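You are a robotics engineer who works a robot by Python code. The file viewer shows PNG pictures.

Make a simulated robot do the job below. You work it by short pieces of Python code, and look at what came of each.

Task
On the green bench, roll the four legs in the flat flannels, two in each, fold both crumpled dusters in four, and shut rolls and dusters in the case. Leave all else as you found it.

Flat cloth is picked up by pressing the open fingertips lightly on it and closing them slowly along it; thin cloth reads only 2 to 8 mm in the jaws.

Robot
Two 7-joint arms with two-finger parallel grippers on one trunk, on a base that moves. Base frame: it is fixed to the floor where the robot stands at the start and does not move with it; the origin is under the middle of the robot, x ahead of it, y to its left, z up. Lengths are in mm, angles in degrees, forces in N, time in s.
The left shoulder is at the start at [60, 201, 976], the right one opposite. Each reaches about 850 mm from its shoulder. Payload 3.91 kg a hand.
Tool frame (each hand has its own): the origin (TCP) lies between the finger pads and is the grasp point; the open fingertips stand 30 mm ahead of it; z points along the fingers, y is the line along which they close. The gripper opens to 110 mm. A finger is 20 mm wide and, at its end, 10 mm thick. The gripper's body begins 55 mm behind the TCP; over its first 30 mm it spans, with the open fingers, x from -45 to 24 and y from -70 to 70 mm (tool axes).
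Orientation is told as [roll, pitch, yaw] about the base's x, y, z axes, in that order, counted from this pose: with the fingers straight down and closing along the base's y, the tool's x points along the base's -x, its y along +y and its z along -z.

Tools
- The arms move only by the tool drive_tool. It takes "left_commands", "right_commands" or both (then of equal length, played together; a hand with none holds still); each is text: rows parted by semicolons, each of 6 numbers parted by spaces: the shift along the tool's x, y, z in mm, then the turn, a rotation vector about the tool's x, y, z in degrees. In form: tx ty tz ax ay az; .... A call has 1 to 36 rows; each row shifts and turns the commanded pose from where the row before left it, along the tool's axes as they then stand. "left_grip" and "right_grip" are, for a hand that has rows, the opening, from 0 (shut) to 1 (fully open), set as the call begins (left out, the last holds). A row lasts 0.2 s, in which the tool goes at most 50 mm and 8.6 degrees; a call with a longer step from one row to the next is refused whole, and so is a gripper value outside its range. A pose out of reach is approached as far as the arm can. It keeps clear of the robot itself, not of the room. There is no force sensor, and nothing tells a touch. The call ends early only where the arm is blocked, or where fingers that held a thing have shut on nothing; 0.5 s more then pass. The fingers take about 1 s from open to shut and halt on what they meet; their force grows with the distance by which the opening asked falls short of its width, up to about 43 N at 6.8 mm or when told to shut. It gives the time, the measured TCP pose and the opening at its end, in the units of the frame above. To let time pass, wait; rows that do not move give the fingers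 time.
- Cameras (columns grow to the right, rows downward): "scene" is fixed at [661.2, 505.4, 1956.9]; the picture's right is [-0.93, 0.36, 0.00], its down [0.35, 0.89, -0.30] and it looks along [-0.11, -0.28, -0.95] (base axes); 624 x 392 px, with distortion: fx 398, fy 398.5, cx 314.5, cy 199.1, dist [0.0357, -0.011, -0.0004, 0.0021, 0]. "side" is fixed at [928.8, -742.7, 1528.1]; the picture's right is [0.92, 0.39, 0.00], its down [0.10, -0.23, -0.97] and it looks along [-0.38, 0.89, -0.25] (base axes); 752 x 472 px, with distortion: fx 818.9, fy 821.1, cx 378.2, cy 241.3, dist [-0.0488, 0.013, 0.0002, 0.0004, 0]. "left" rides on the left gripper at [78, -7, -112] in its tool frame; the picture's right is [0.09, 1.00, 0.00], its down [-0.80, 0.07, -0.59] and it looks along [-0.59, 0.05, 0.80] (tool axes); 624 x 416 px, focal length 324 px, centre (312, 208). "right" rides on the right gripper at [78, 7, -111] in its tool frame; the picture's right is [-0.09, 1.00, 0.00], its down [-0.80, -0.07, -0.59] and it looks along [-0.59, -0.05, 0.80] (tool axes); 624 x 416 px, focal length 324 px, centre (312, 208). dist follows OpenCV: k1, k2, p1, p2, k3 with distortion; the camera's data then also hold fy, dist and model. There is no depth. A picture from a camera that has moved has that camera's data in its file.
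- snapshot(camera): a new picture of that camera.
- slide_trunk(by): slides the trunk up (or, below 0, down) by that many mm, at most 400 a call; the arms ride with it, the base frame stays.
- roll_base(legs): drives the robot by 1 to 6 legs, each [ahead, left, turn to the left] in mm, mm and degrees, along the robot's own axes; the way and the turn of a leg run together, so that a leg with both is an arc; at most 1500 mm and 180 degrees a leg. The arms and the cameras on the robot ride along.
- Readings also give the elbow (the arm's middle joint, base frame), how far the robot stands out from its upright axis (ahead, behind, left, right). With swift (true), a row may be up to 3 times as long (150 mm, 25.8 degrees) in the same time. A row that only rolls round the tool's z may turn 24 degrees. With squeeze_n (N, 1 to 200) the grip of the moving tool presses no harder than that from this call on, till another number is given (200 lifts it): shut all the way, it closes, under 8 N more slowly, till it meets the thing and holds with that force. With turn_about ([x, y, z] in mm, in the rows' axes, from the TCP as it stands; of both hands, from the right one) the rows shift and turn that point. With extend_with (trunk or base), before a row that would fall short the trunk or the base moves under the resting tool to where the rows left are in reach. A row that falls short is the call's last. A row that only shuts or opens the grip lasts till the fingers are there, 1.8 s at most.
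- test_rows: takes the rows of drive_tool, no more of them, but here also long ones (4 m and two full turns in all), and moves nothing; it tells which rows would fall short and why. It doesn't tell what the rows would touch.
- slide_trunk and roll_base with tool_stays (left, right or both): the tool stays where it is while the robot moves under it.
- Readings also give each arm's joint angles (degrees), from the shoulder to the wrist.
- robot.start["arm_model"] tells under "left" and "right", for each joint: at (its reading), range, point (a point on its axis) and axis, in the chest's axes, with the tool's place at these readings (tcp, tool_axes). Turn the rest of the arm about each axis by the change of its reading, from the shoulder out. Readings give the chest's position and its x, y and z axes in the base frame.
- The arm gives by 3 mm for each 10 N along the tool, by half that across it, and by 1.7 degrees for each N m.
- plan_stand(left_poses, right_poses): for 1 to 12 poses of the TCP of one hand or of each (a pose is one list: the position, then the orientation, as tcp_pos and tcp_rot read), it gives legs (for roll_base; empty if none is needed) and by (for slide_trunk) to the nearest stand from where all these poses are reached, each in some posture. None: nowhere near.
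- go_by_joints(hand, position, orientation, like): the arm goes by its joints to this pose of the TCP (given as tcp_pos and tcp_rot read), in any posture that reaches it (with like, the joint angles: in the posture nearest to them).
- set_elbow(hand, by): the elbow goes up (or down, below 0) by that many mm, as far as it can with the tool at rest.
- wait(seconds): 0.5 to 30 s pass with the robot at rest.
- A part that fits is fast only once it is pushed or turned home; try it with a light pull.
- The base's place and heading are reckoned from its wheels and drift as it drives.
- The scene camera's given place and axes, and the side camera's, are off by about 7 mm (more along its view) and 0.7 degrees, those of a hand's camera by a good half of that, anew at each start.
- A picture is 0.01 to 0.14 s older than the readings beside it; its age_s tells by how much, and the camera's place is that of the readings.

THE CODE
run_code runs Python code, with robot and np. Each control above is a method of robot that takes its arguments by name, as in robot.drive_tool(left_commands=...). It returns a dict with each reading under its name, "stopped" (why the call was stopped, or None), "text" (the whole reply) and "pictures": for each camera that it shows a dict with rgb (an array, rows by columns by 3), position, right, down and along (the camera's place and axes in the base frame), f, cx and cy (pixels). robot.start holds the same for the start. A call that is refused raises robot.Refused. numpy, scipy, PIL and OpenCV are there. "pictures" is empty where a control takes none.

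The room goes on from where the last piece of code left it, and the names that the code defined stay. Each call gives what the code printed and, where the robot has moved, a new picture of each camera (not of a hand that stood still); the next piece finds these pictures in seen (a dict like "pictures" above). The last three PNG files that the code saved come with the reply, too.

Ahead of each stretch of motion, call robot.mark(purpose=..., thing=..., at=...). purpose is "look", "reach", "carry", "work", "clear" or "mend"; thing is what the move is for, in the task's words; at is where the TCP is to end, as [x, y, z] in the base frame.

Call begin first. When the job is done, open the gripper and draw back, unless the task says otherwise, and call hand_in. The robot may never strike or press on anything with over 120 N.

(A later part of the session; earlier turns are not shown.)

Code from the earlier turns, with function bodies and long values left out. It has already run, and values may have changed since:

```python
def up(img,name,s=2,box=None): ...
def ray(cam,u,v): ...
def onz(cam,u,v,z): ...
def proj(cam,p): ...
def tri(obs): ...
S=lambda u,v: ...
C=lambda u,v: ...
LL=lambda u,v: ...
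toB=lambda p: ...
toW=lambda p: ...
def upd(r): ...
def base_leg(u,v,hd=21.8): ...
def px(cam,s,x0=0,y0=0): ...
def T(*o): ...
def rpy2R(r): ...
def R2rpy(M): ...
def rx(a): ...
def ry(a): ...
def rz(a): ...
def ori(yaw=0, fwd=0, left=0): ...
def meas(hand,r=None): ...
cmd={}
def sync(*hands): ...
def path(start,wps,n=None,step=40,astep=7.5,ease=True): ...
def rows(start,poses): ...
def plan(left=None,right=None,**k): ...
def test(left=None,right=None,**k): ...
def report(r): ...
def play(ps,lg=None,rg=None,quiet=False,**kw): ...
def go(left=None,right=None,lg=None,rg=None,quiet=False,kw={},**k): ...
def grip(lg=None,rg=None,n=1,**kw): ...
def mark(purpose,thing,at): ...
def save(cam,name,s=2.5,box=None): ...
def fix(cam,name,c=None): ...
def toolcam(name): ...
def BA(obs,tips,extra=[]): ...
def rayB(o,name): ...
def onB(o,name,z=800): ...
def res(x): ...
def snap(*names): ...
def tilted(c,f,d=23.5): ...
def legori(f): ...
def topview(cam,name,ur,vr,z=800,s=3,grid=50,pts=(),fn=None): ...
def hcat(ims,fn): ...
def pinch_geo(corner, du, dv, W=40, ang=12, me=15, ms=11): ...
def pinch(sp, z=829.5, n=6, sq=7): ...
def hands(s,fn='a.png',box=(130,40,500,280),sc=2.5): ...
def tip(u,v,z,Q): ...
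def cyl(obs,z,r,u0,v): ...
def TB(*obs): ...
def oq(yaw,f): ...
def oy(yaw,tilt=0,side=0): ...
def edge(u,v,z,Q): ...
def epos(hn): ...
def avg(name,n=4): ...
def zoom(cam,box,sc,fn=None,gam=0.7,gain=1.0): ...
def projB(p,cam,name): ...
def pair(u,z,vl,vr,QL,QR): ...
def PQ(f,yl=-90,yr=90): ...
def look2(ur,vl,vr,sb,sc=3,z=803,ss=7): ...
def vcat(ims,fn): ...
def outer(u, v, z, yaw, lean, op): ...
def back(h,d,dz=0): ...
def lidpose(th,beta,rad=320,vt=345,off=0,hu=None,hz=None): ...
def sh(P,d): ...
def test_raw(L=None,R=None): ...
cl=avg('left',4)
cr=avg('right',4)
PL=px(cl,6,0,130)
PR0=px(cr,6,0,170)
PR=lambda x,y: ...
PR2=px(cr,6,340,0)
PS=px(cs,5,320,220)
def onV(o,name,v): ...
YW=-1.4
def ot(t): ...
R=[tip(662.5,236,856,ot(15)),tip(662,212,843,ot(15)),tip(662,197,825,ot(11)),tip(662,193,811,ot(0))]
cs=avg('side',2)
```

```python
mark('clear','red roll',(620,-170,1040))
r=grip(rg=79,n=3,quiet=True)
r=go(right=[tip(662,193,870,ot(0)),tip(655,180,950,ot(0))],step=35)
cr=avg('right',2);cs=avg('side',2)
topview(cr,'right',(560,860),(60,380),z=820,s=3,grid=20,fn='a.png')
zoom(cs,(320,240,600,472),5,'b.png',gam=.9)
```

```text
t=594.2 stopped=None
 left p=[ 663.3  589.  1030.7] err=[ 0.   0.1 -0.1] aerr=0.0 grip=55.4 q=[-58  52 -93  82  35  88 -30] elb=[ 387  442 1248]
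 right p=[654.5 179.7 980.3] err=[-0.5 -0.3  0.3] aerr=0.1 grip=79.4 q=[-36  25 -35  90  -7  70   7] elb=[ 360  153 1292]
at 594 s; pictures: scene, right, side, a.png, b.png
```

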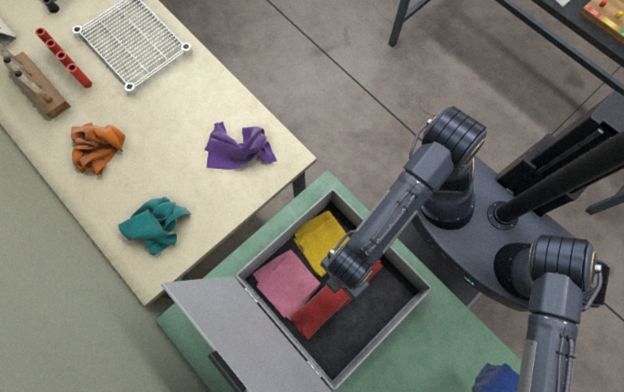

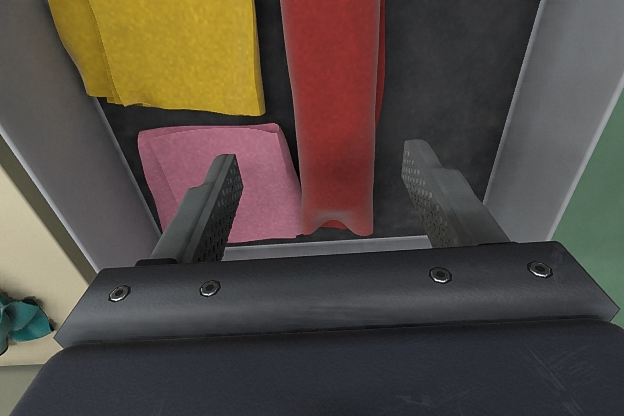

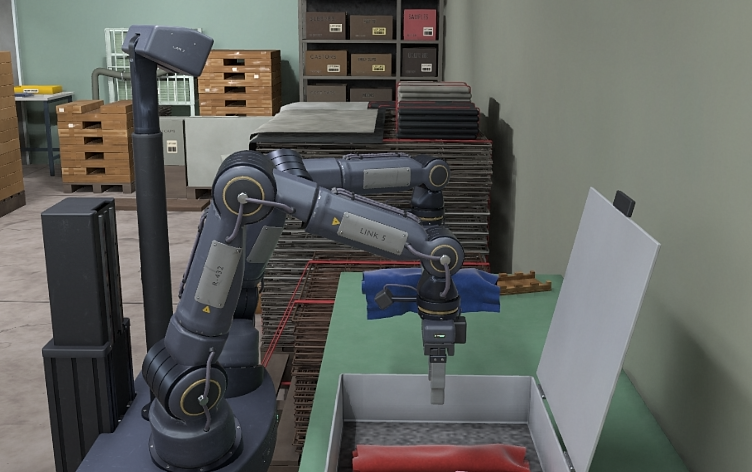

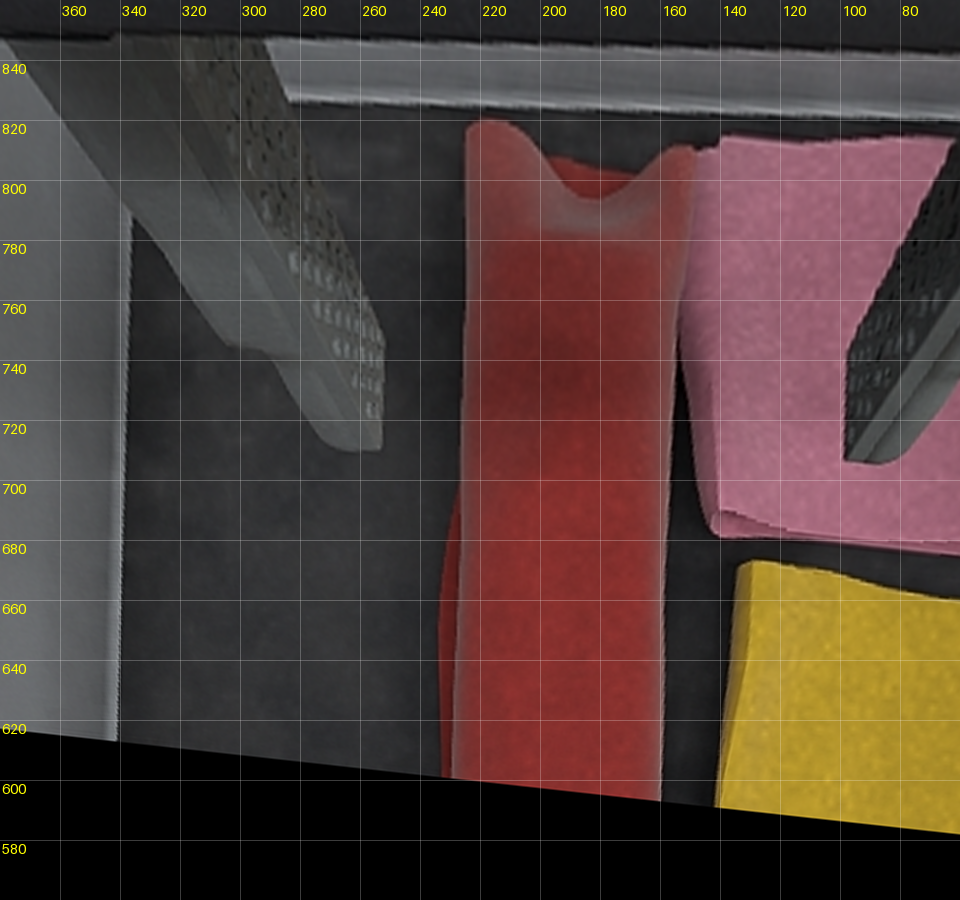

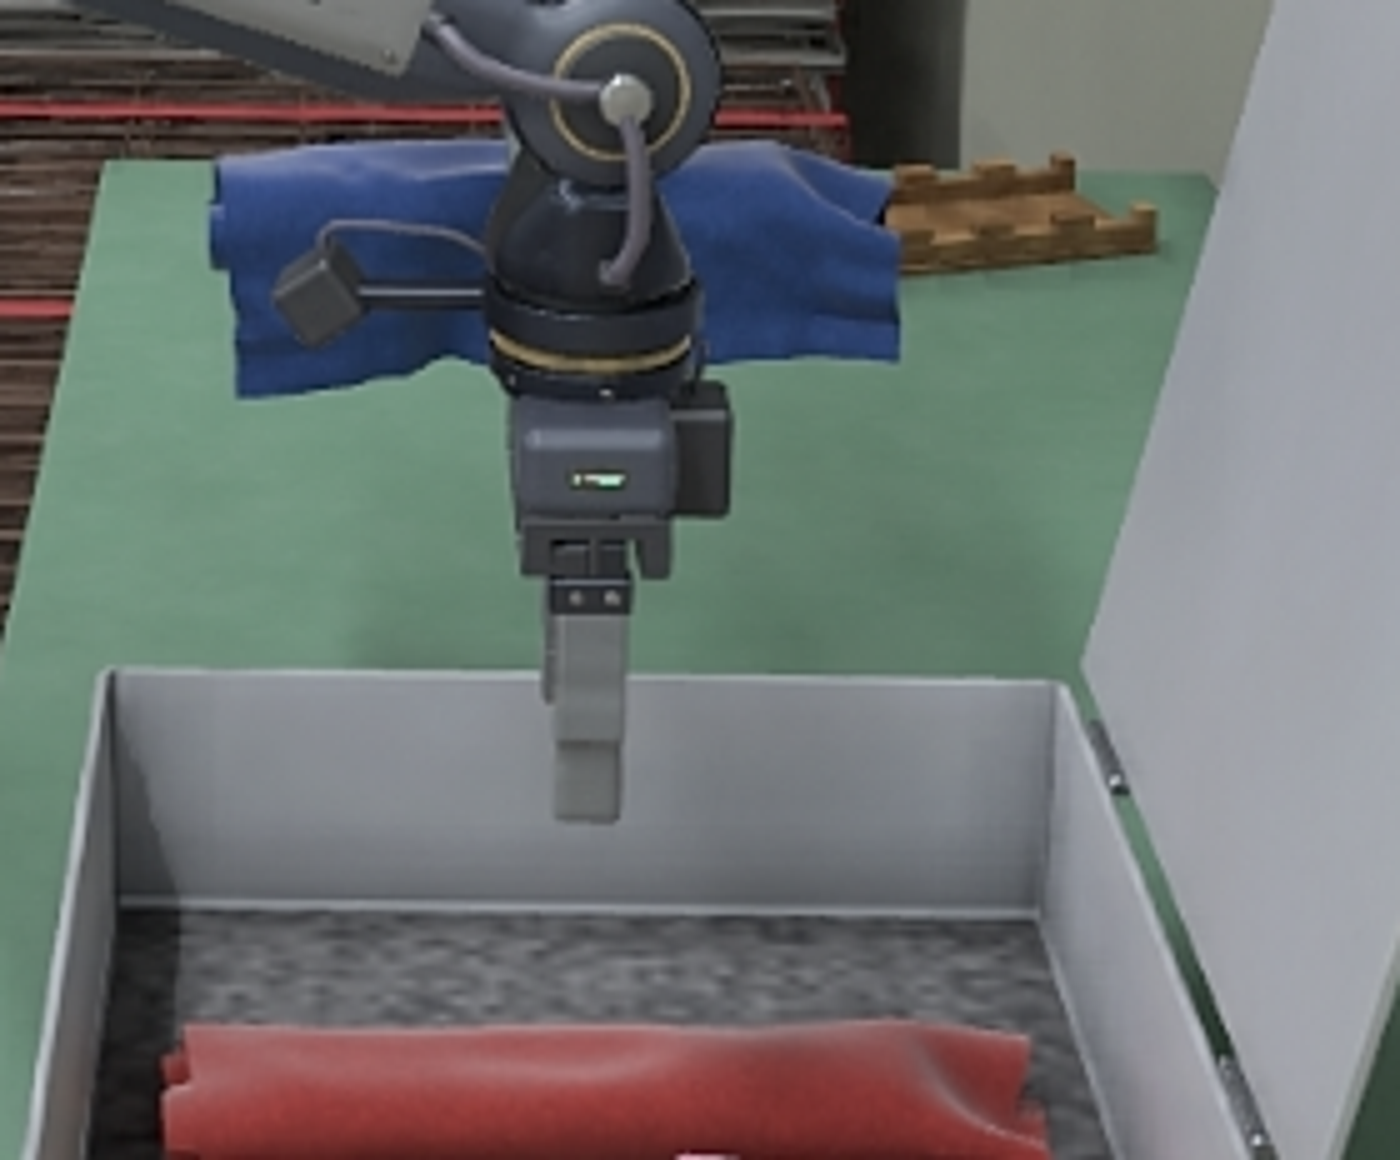

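```python
def Aat(v,z,t,u=659): return tip(u,v+27.7*np.cos(np.radians(t)),z+27.7*np.sin(np.radians(t)),ot(t))
mark('carry','blue roll',(658,273,841))
L=[Aat(420,995,12,661),Aat(320,978,26,660),Aat(296,930,35,660)]
R=[tip(645,80,985,ot(0)),tip(630,-70,1005,ot(0)),tip(620,-170,1010,ot(0))]
print(test(L,R,step=30)[:200])
L2=[Aat(295,872,36),Aat(288,858,36),Aat(272,848,30),Aat(256,832,17),Aat(247,818,6),Aat(245,811,0)]
print(test(L+L2,None,step=40)[:200])
r=go(L,R,step=30)
cl=avg('left',2);cs=avg('side',2)
zoom(cs,(320,240,600,472),5,'a.png',gam=.9)
zoom(avg('scene',3),(220,180,500,392),6,'b.png')
```

```text
every row is in reach
left hand would fall short: row 7, 8, 9, 10, 11 (row 7: the arm would meet the other arm; short by 7.0 mm and 1.0 degrees; the last pose is in reach with the trunk moved by 100.0 mm; with extend_with 
t=597.2 stopped=None
 left p=[659.6 300.9 969.5] err=[ 0.  -0.6 -1. ] aerr=0.2 grip=55.4 q=[-69  87 -87  48  33 107  12] elb=[ 364  294 1101]
 right p=[ 620.4 -171.1 1040.5] err=[ 0.4 -1.1  0.5] aerr=0.0 grip=79.4 q=[ 10  27 -42  54   4  90 -44] elb=[ 399   54 1249]
at 598 s; pictures: scene, right, left, side, a.png, b.png
```

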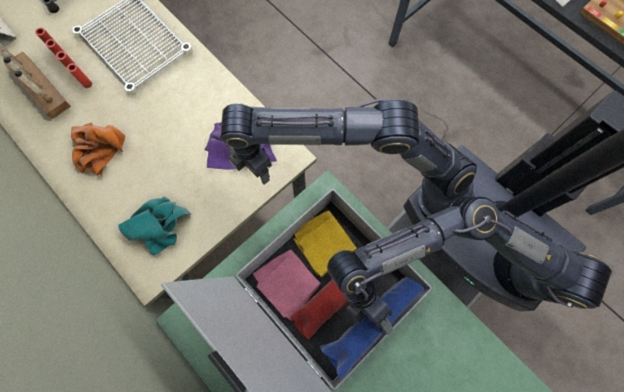

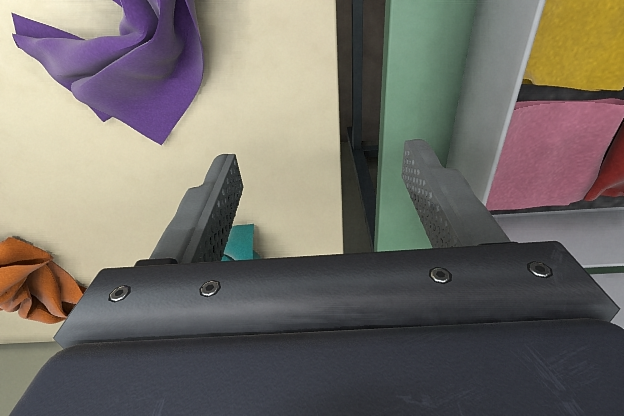

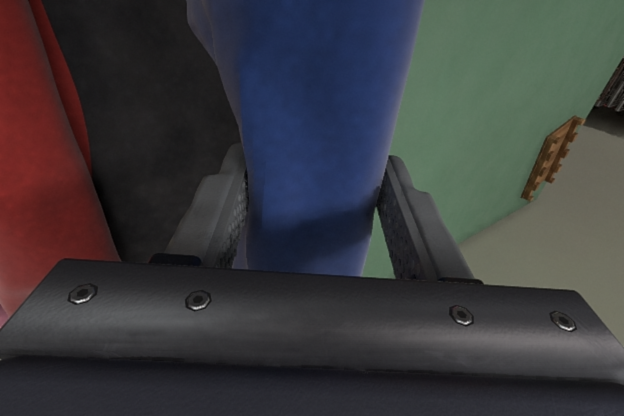

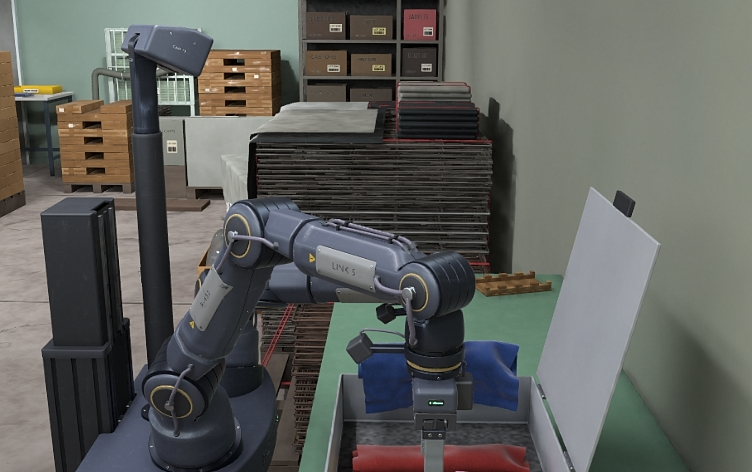

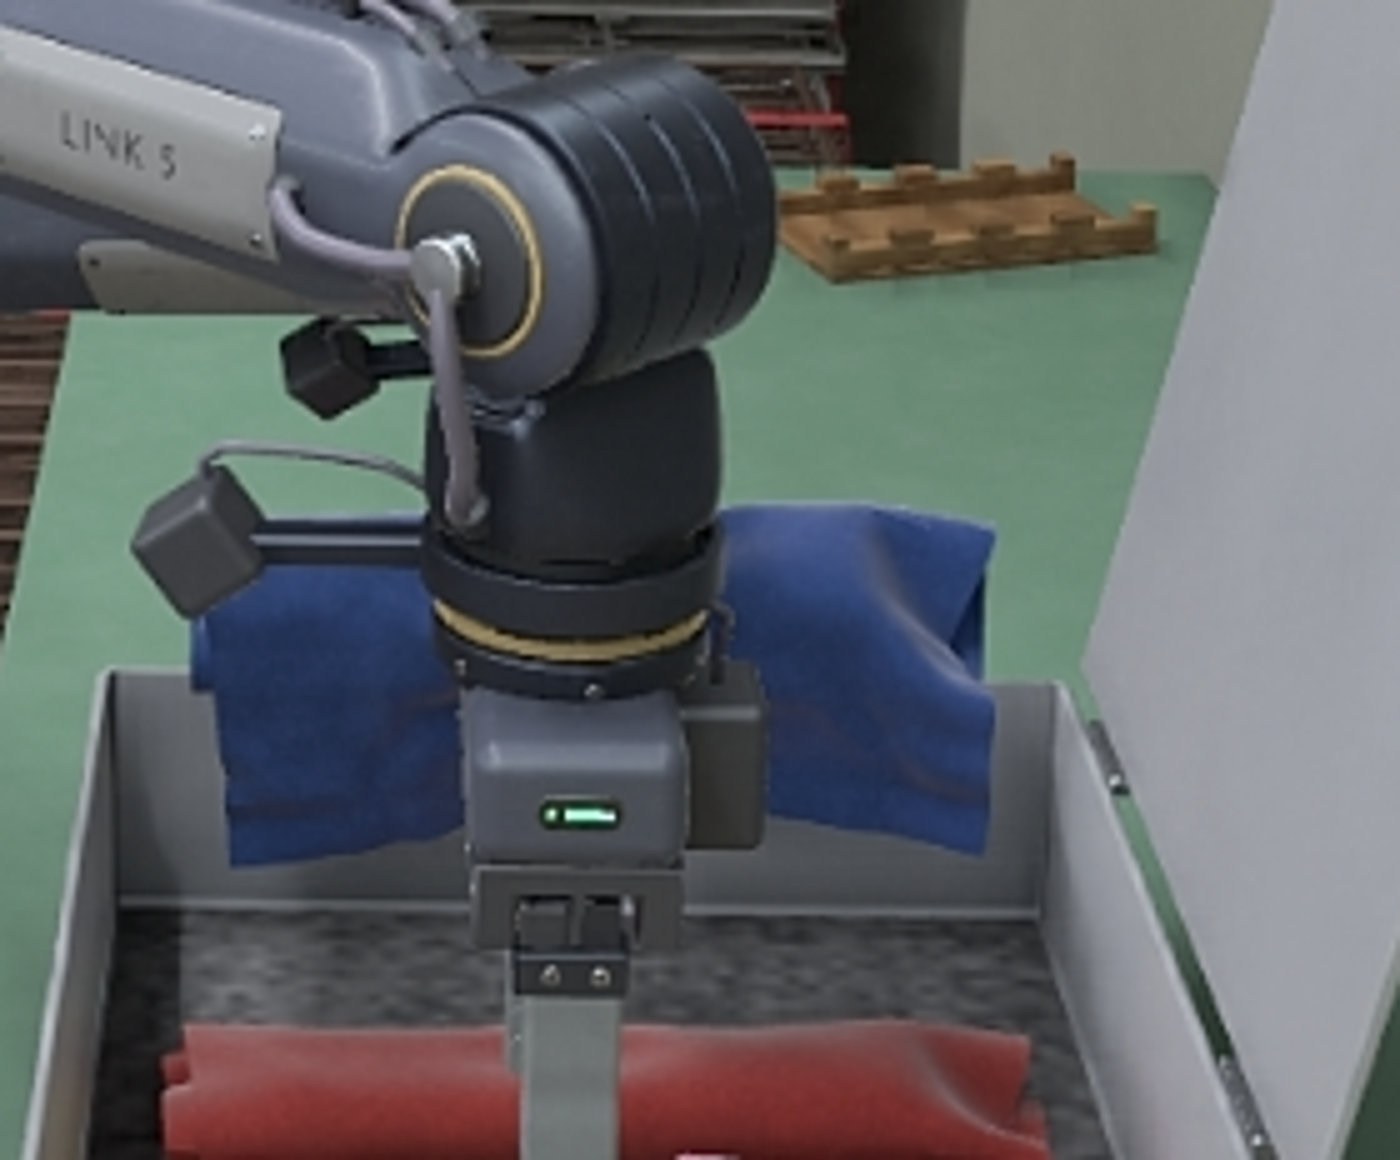

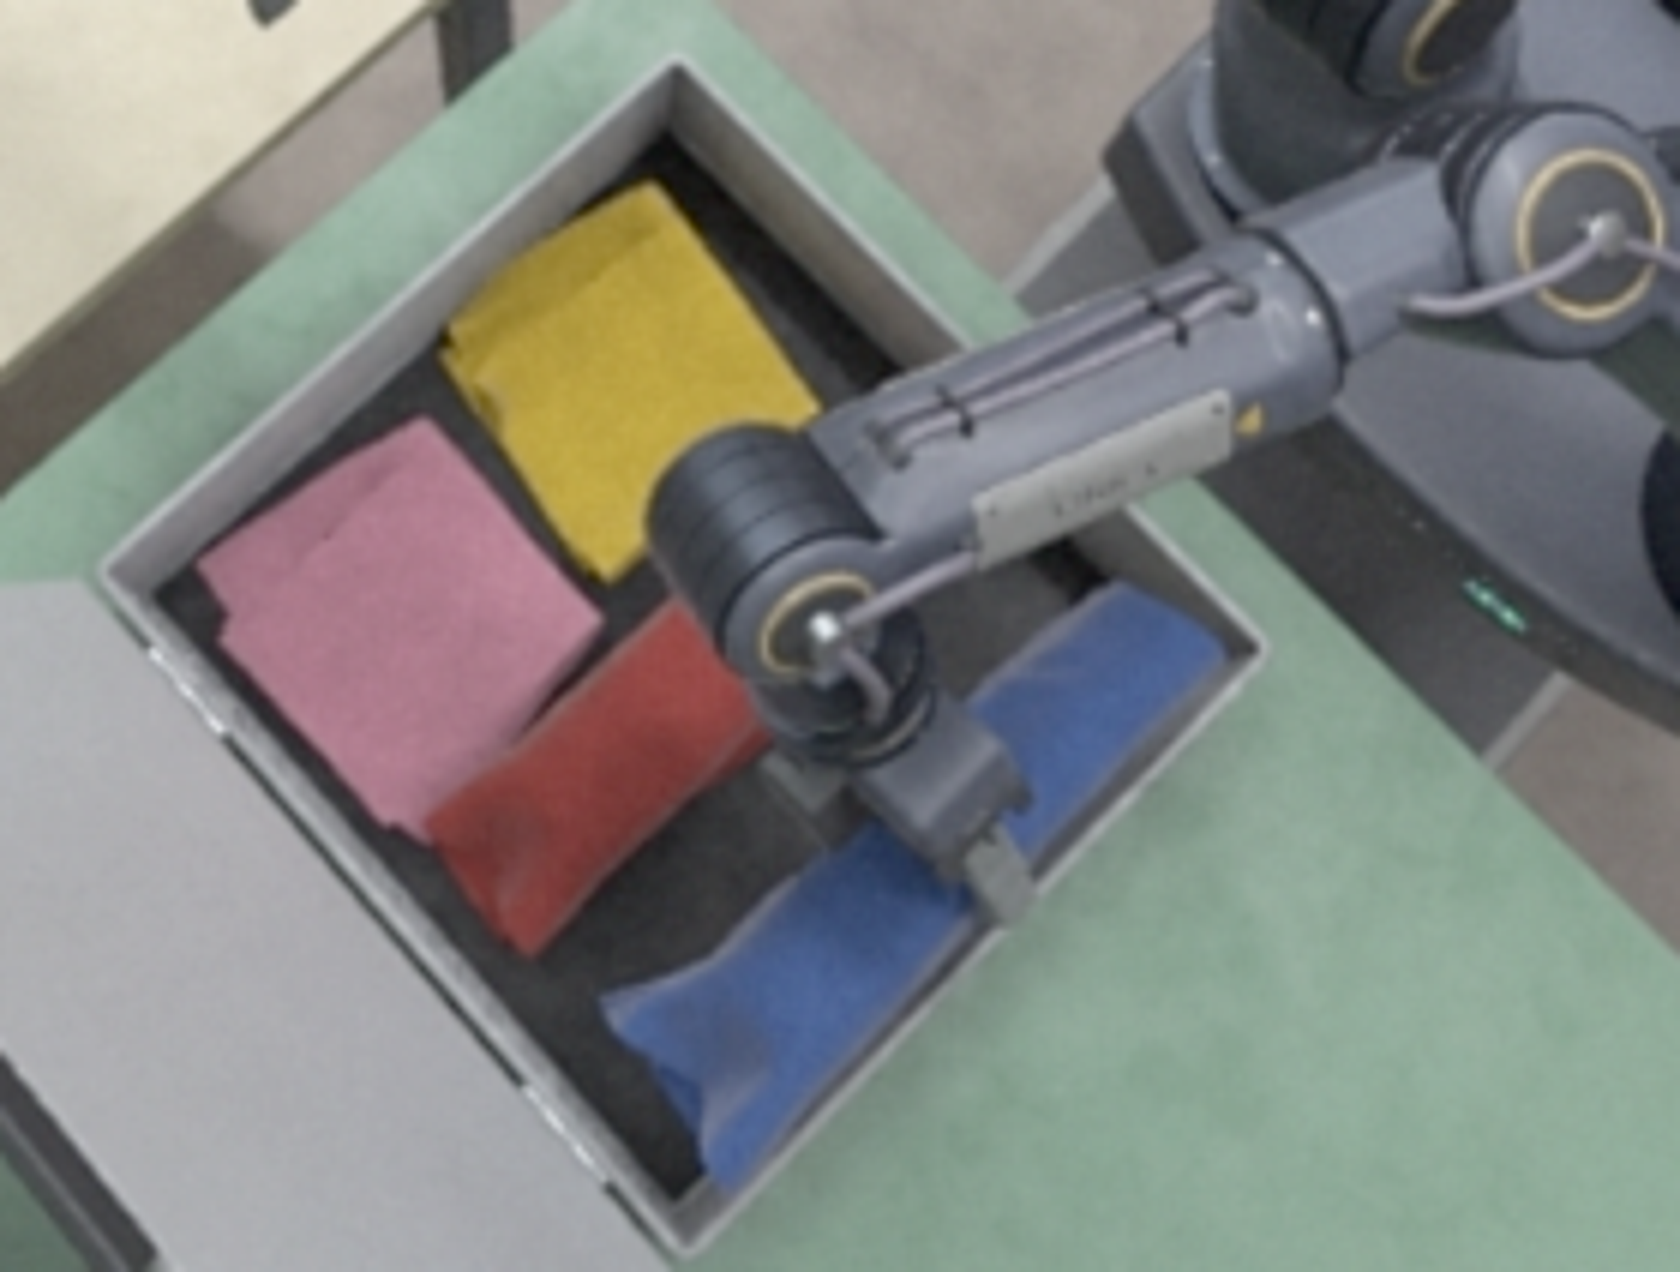

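```python
sc=avg('scene',5)
zoom(sc,(360,290,430,360),16,'a.png',gam=.8)
print(test(L2,None,step=20)[:200])
cl=avg('left',3);zoom(cl,(340,0,480,290),4,'b.png',gam=.6)
print(cmd['left'][0]+30*cmd['left'][1][:,2]+37.7*cmd['left'][1][:,1])
```

```text
every row is in reach
[660.8 349.6 967.5]
at 598 s; pictures: scene, side, a.png, b.png
```

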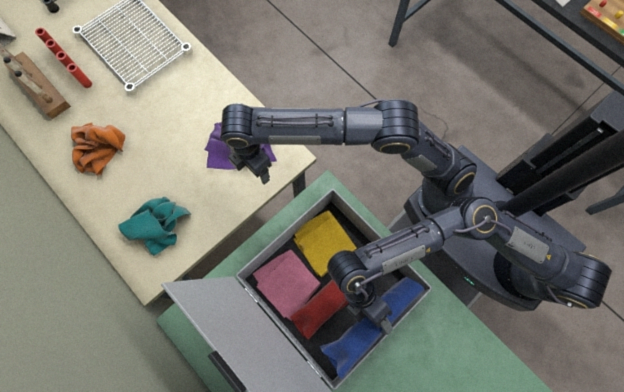

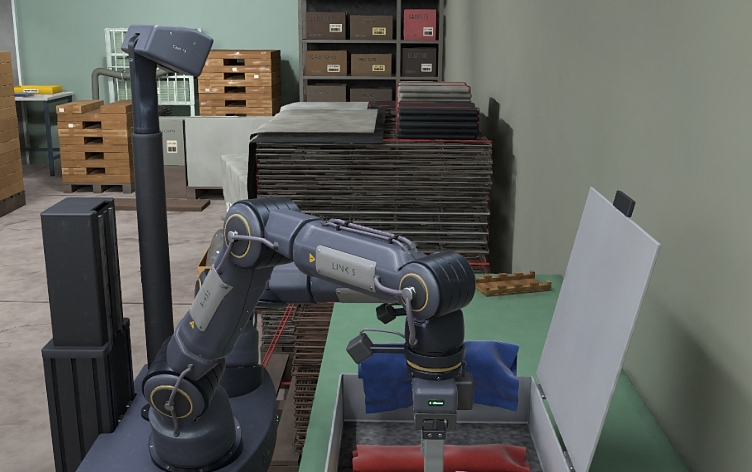

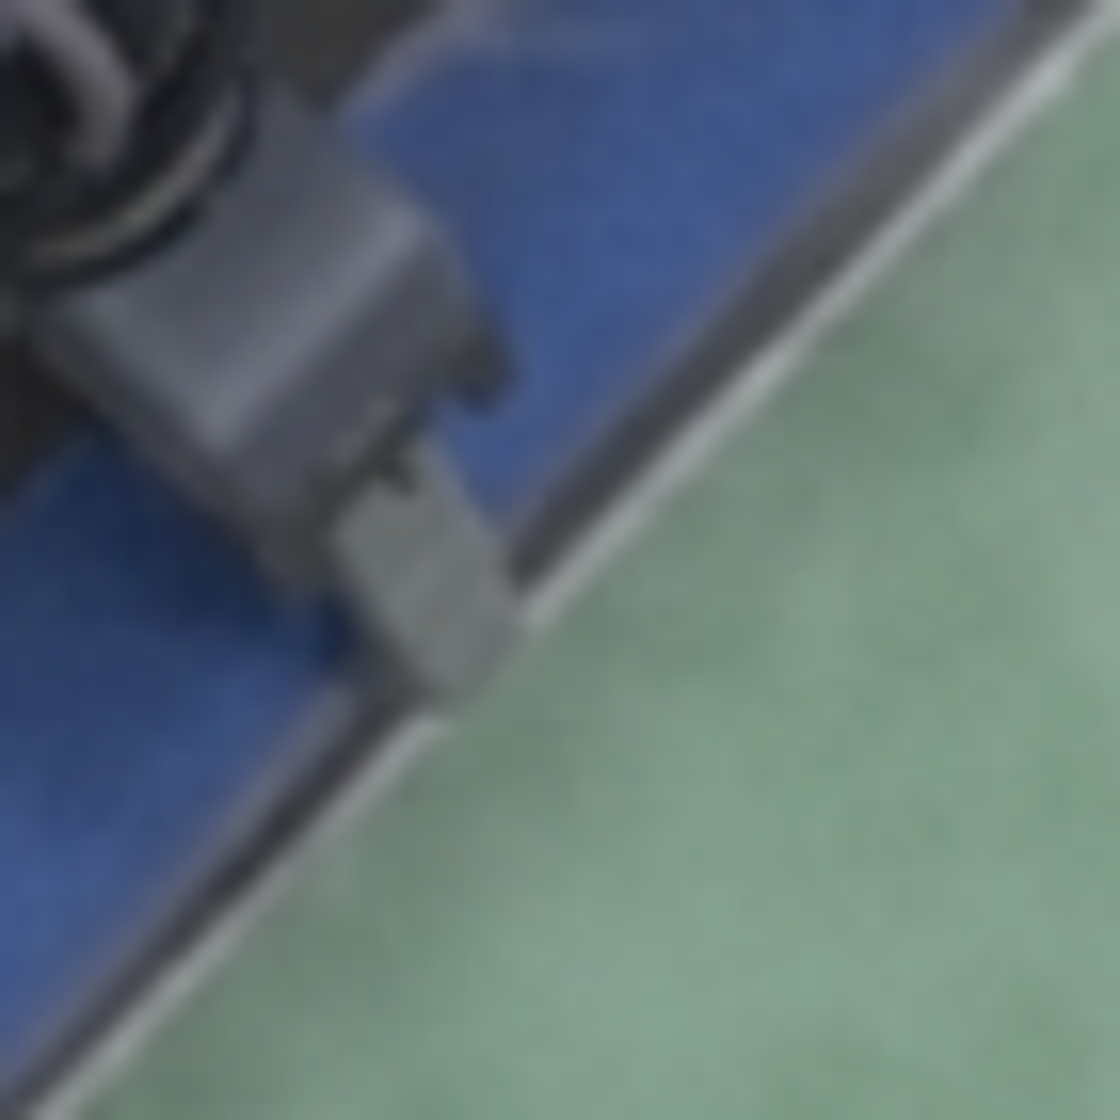

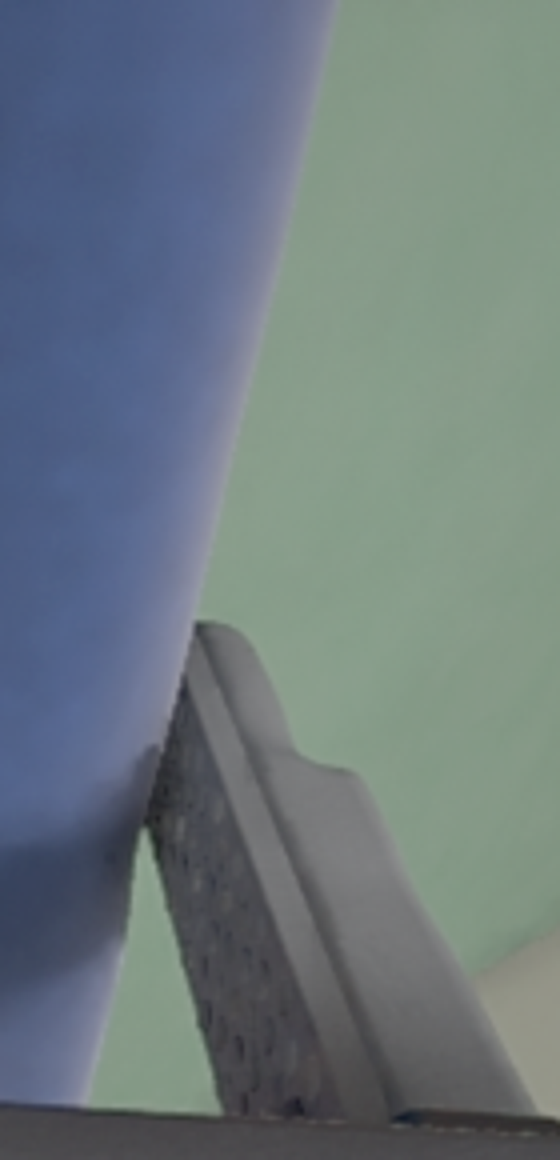

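```python
r=go(left=[Aat(293,900,36),Aat(293,871,36),Aat(286,858,36),Aat(270,848,30)],step=16,astep=5)
cs=avg('side',2)
zoom(cs,(320,300,600,472),6,'a.png',gam=.8)
zoom(avg('scene',3),(220,180,500,392),6,'b.png')
```

```text
t=599.6 stopped=None
 left p=[658.7 277.8 887.1] err=[ 0.  -1.2 -0.7] aerr=0.3 grip=55.4 q=[-70  93 -84  52  41  98  16] elb=[ 359  279 1068]
 right p=[ 619.9 -170.6 1040.2] err=[-0.1 -0.6  0.2] aerr=0.1 grip=79.4 q=[ 10  27 -42  54   4  90 -44] elb=[ 398   54 1249]
at 600 s; pictures: scene, left, side, a.png, b.png
```

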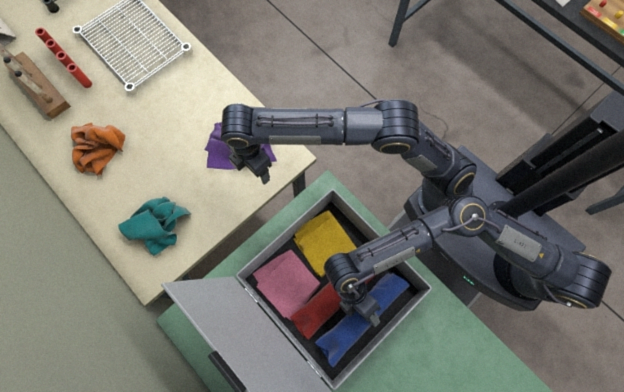

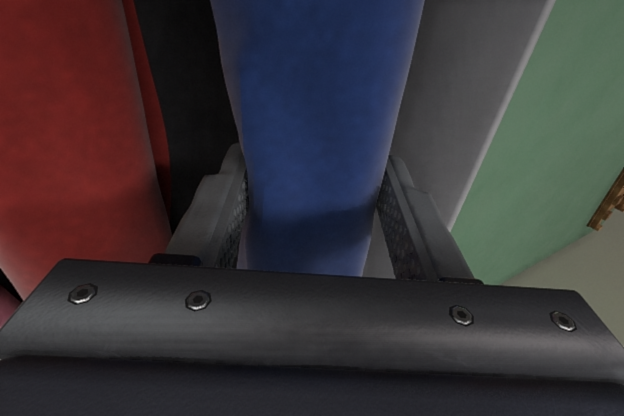

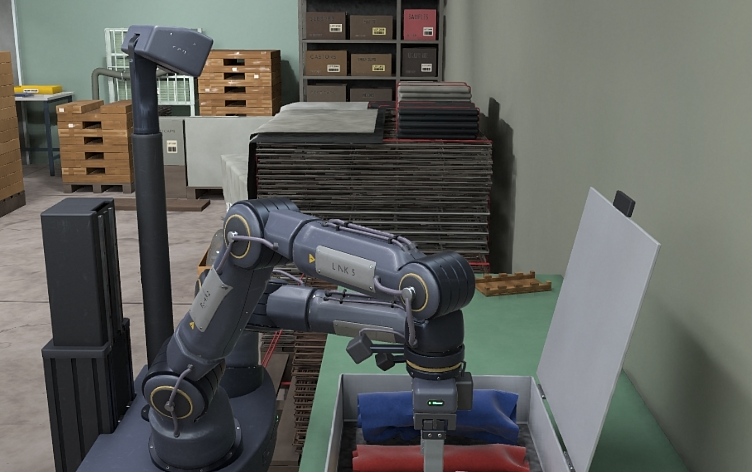

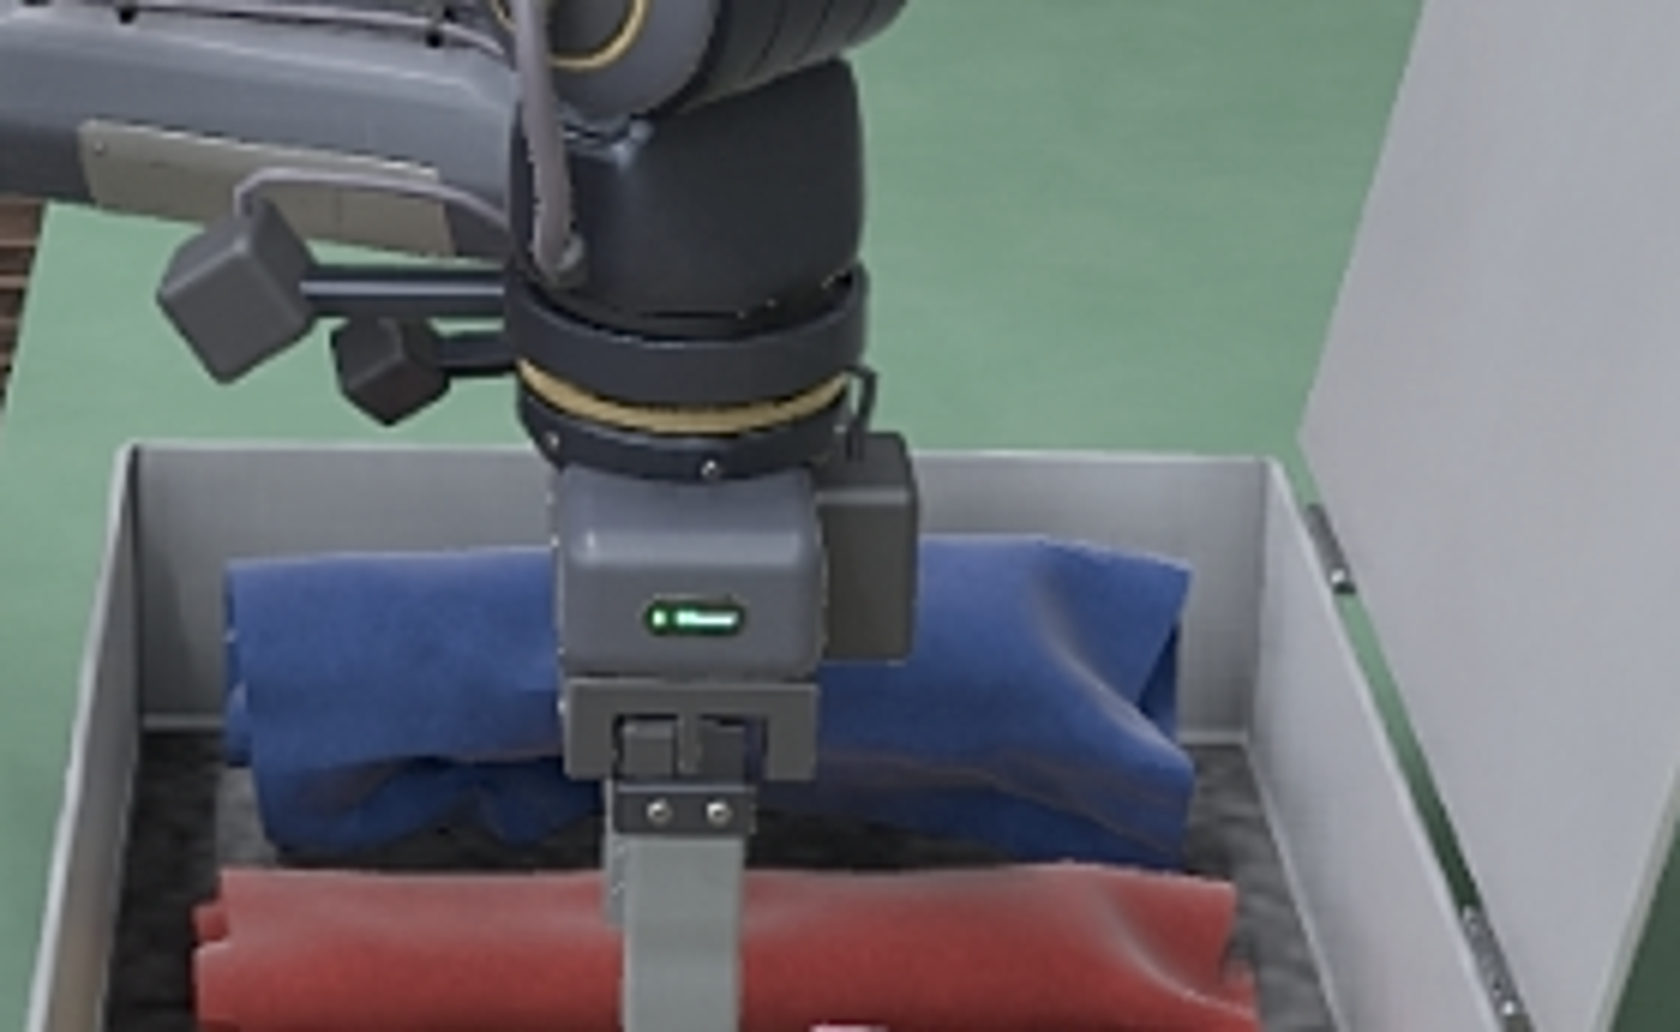

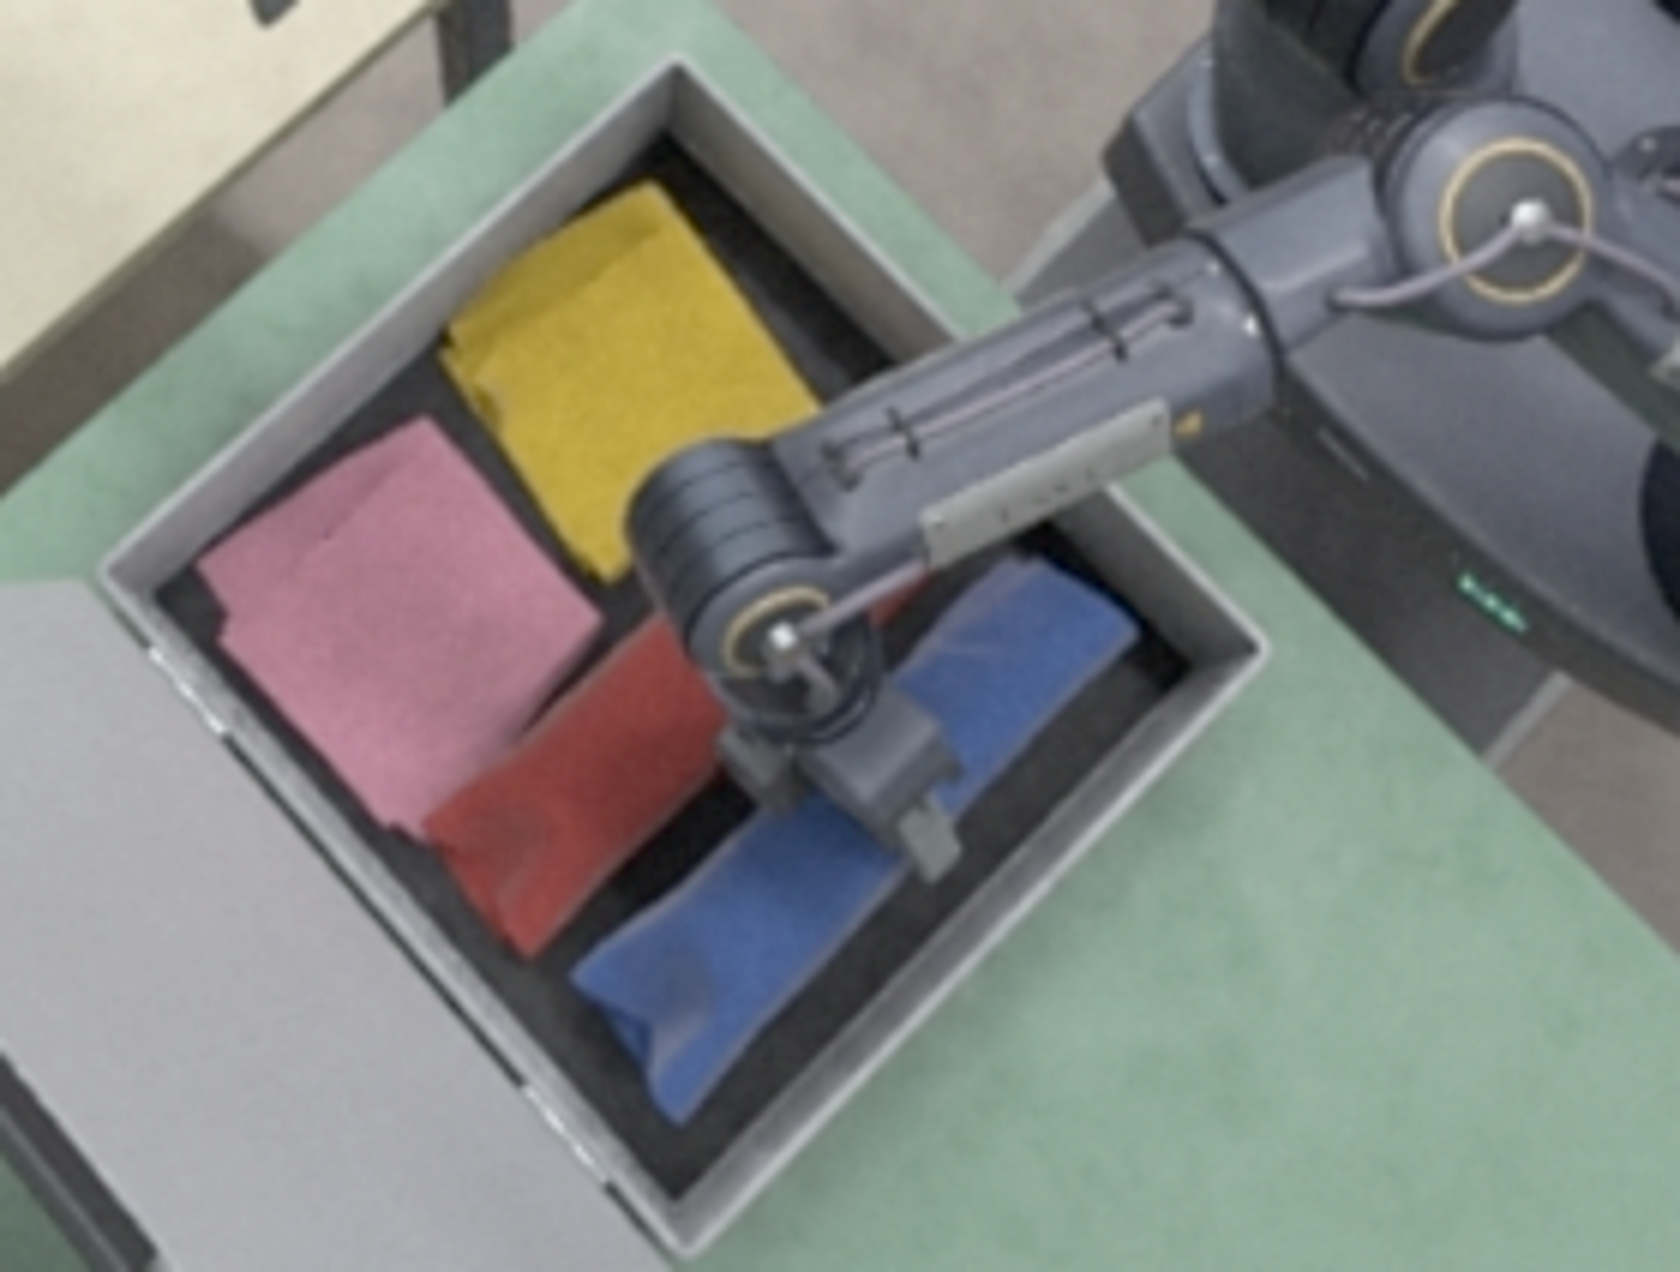

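```python
r=go(left=[Aat(254,841,21),Aat(244,828,9),Aat(244,811,0)],step=13,astep=5)
cs=avg('side',2)
zoom(cs,(320,300,600,472),6,'a.png',gam=.8)
zoom(avg('scene',3),(220,180,500,392),6,'b.png')
```

```text
t=601.3 stopped=None
 left p=[658.7 271.4 840.7] err=[-0.3 -0.3 -0.3] aerr=0.4 grip=55.4 q=[-71  85 -74  73  60  77   3] elb=[ 353  295 1115]
 right p=[ 619.9 -170.4 1040.2] err=[-0.1 -0.4  0.2] aerr=0.1 grip=79.4 q=[ 10  27 -42  55   4  89 -44] elb=[ 399   54 1250]
at 601 s; pictures: scene, left, side, a.png, b.png
```

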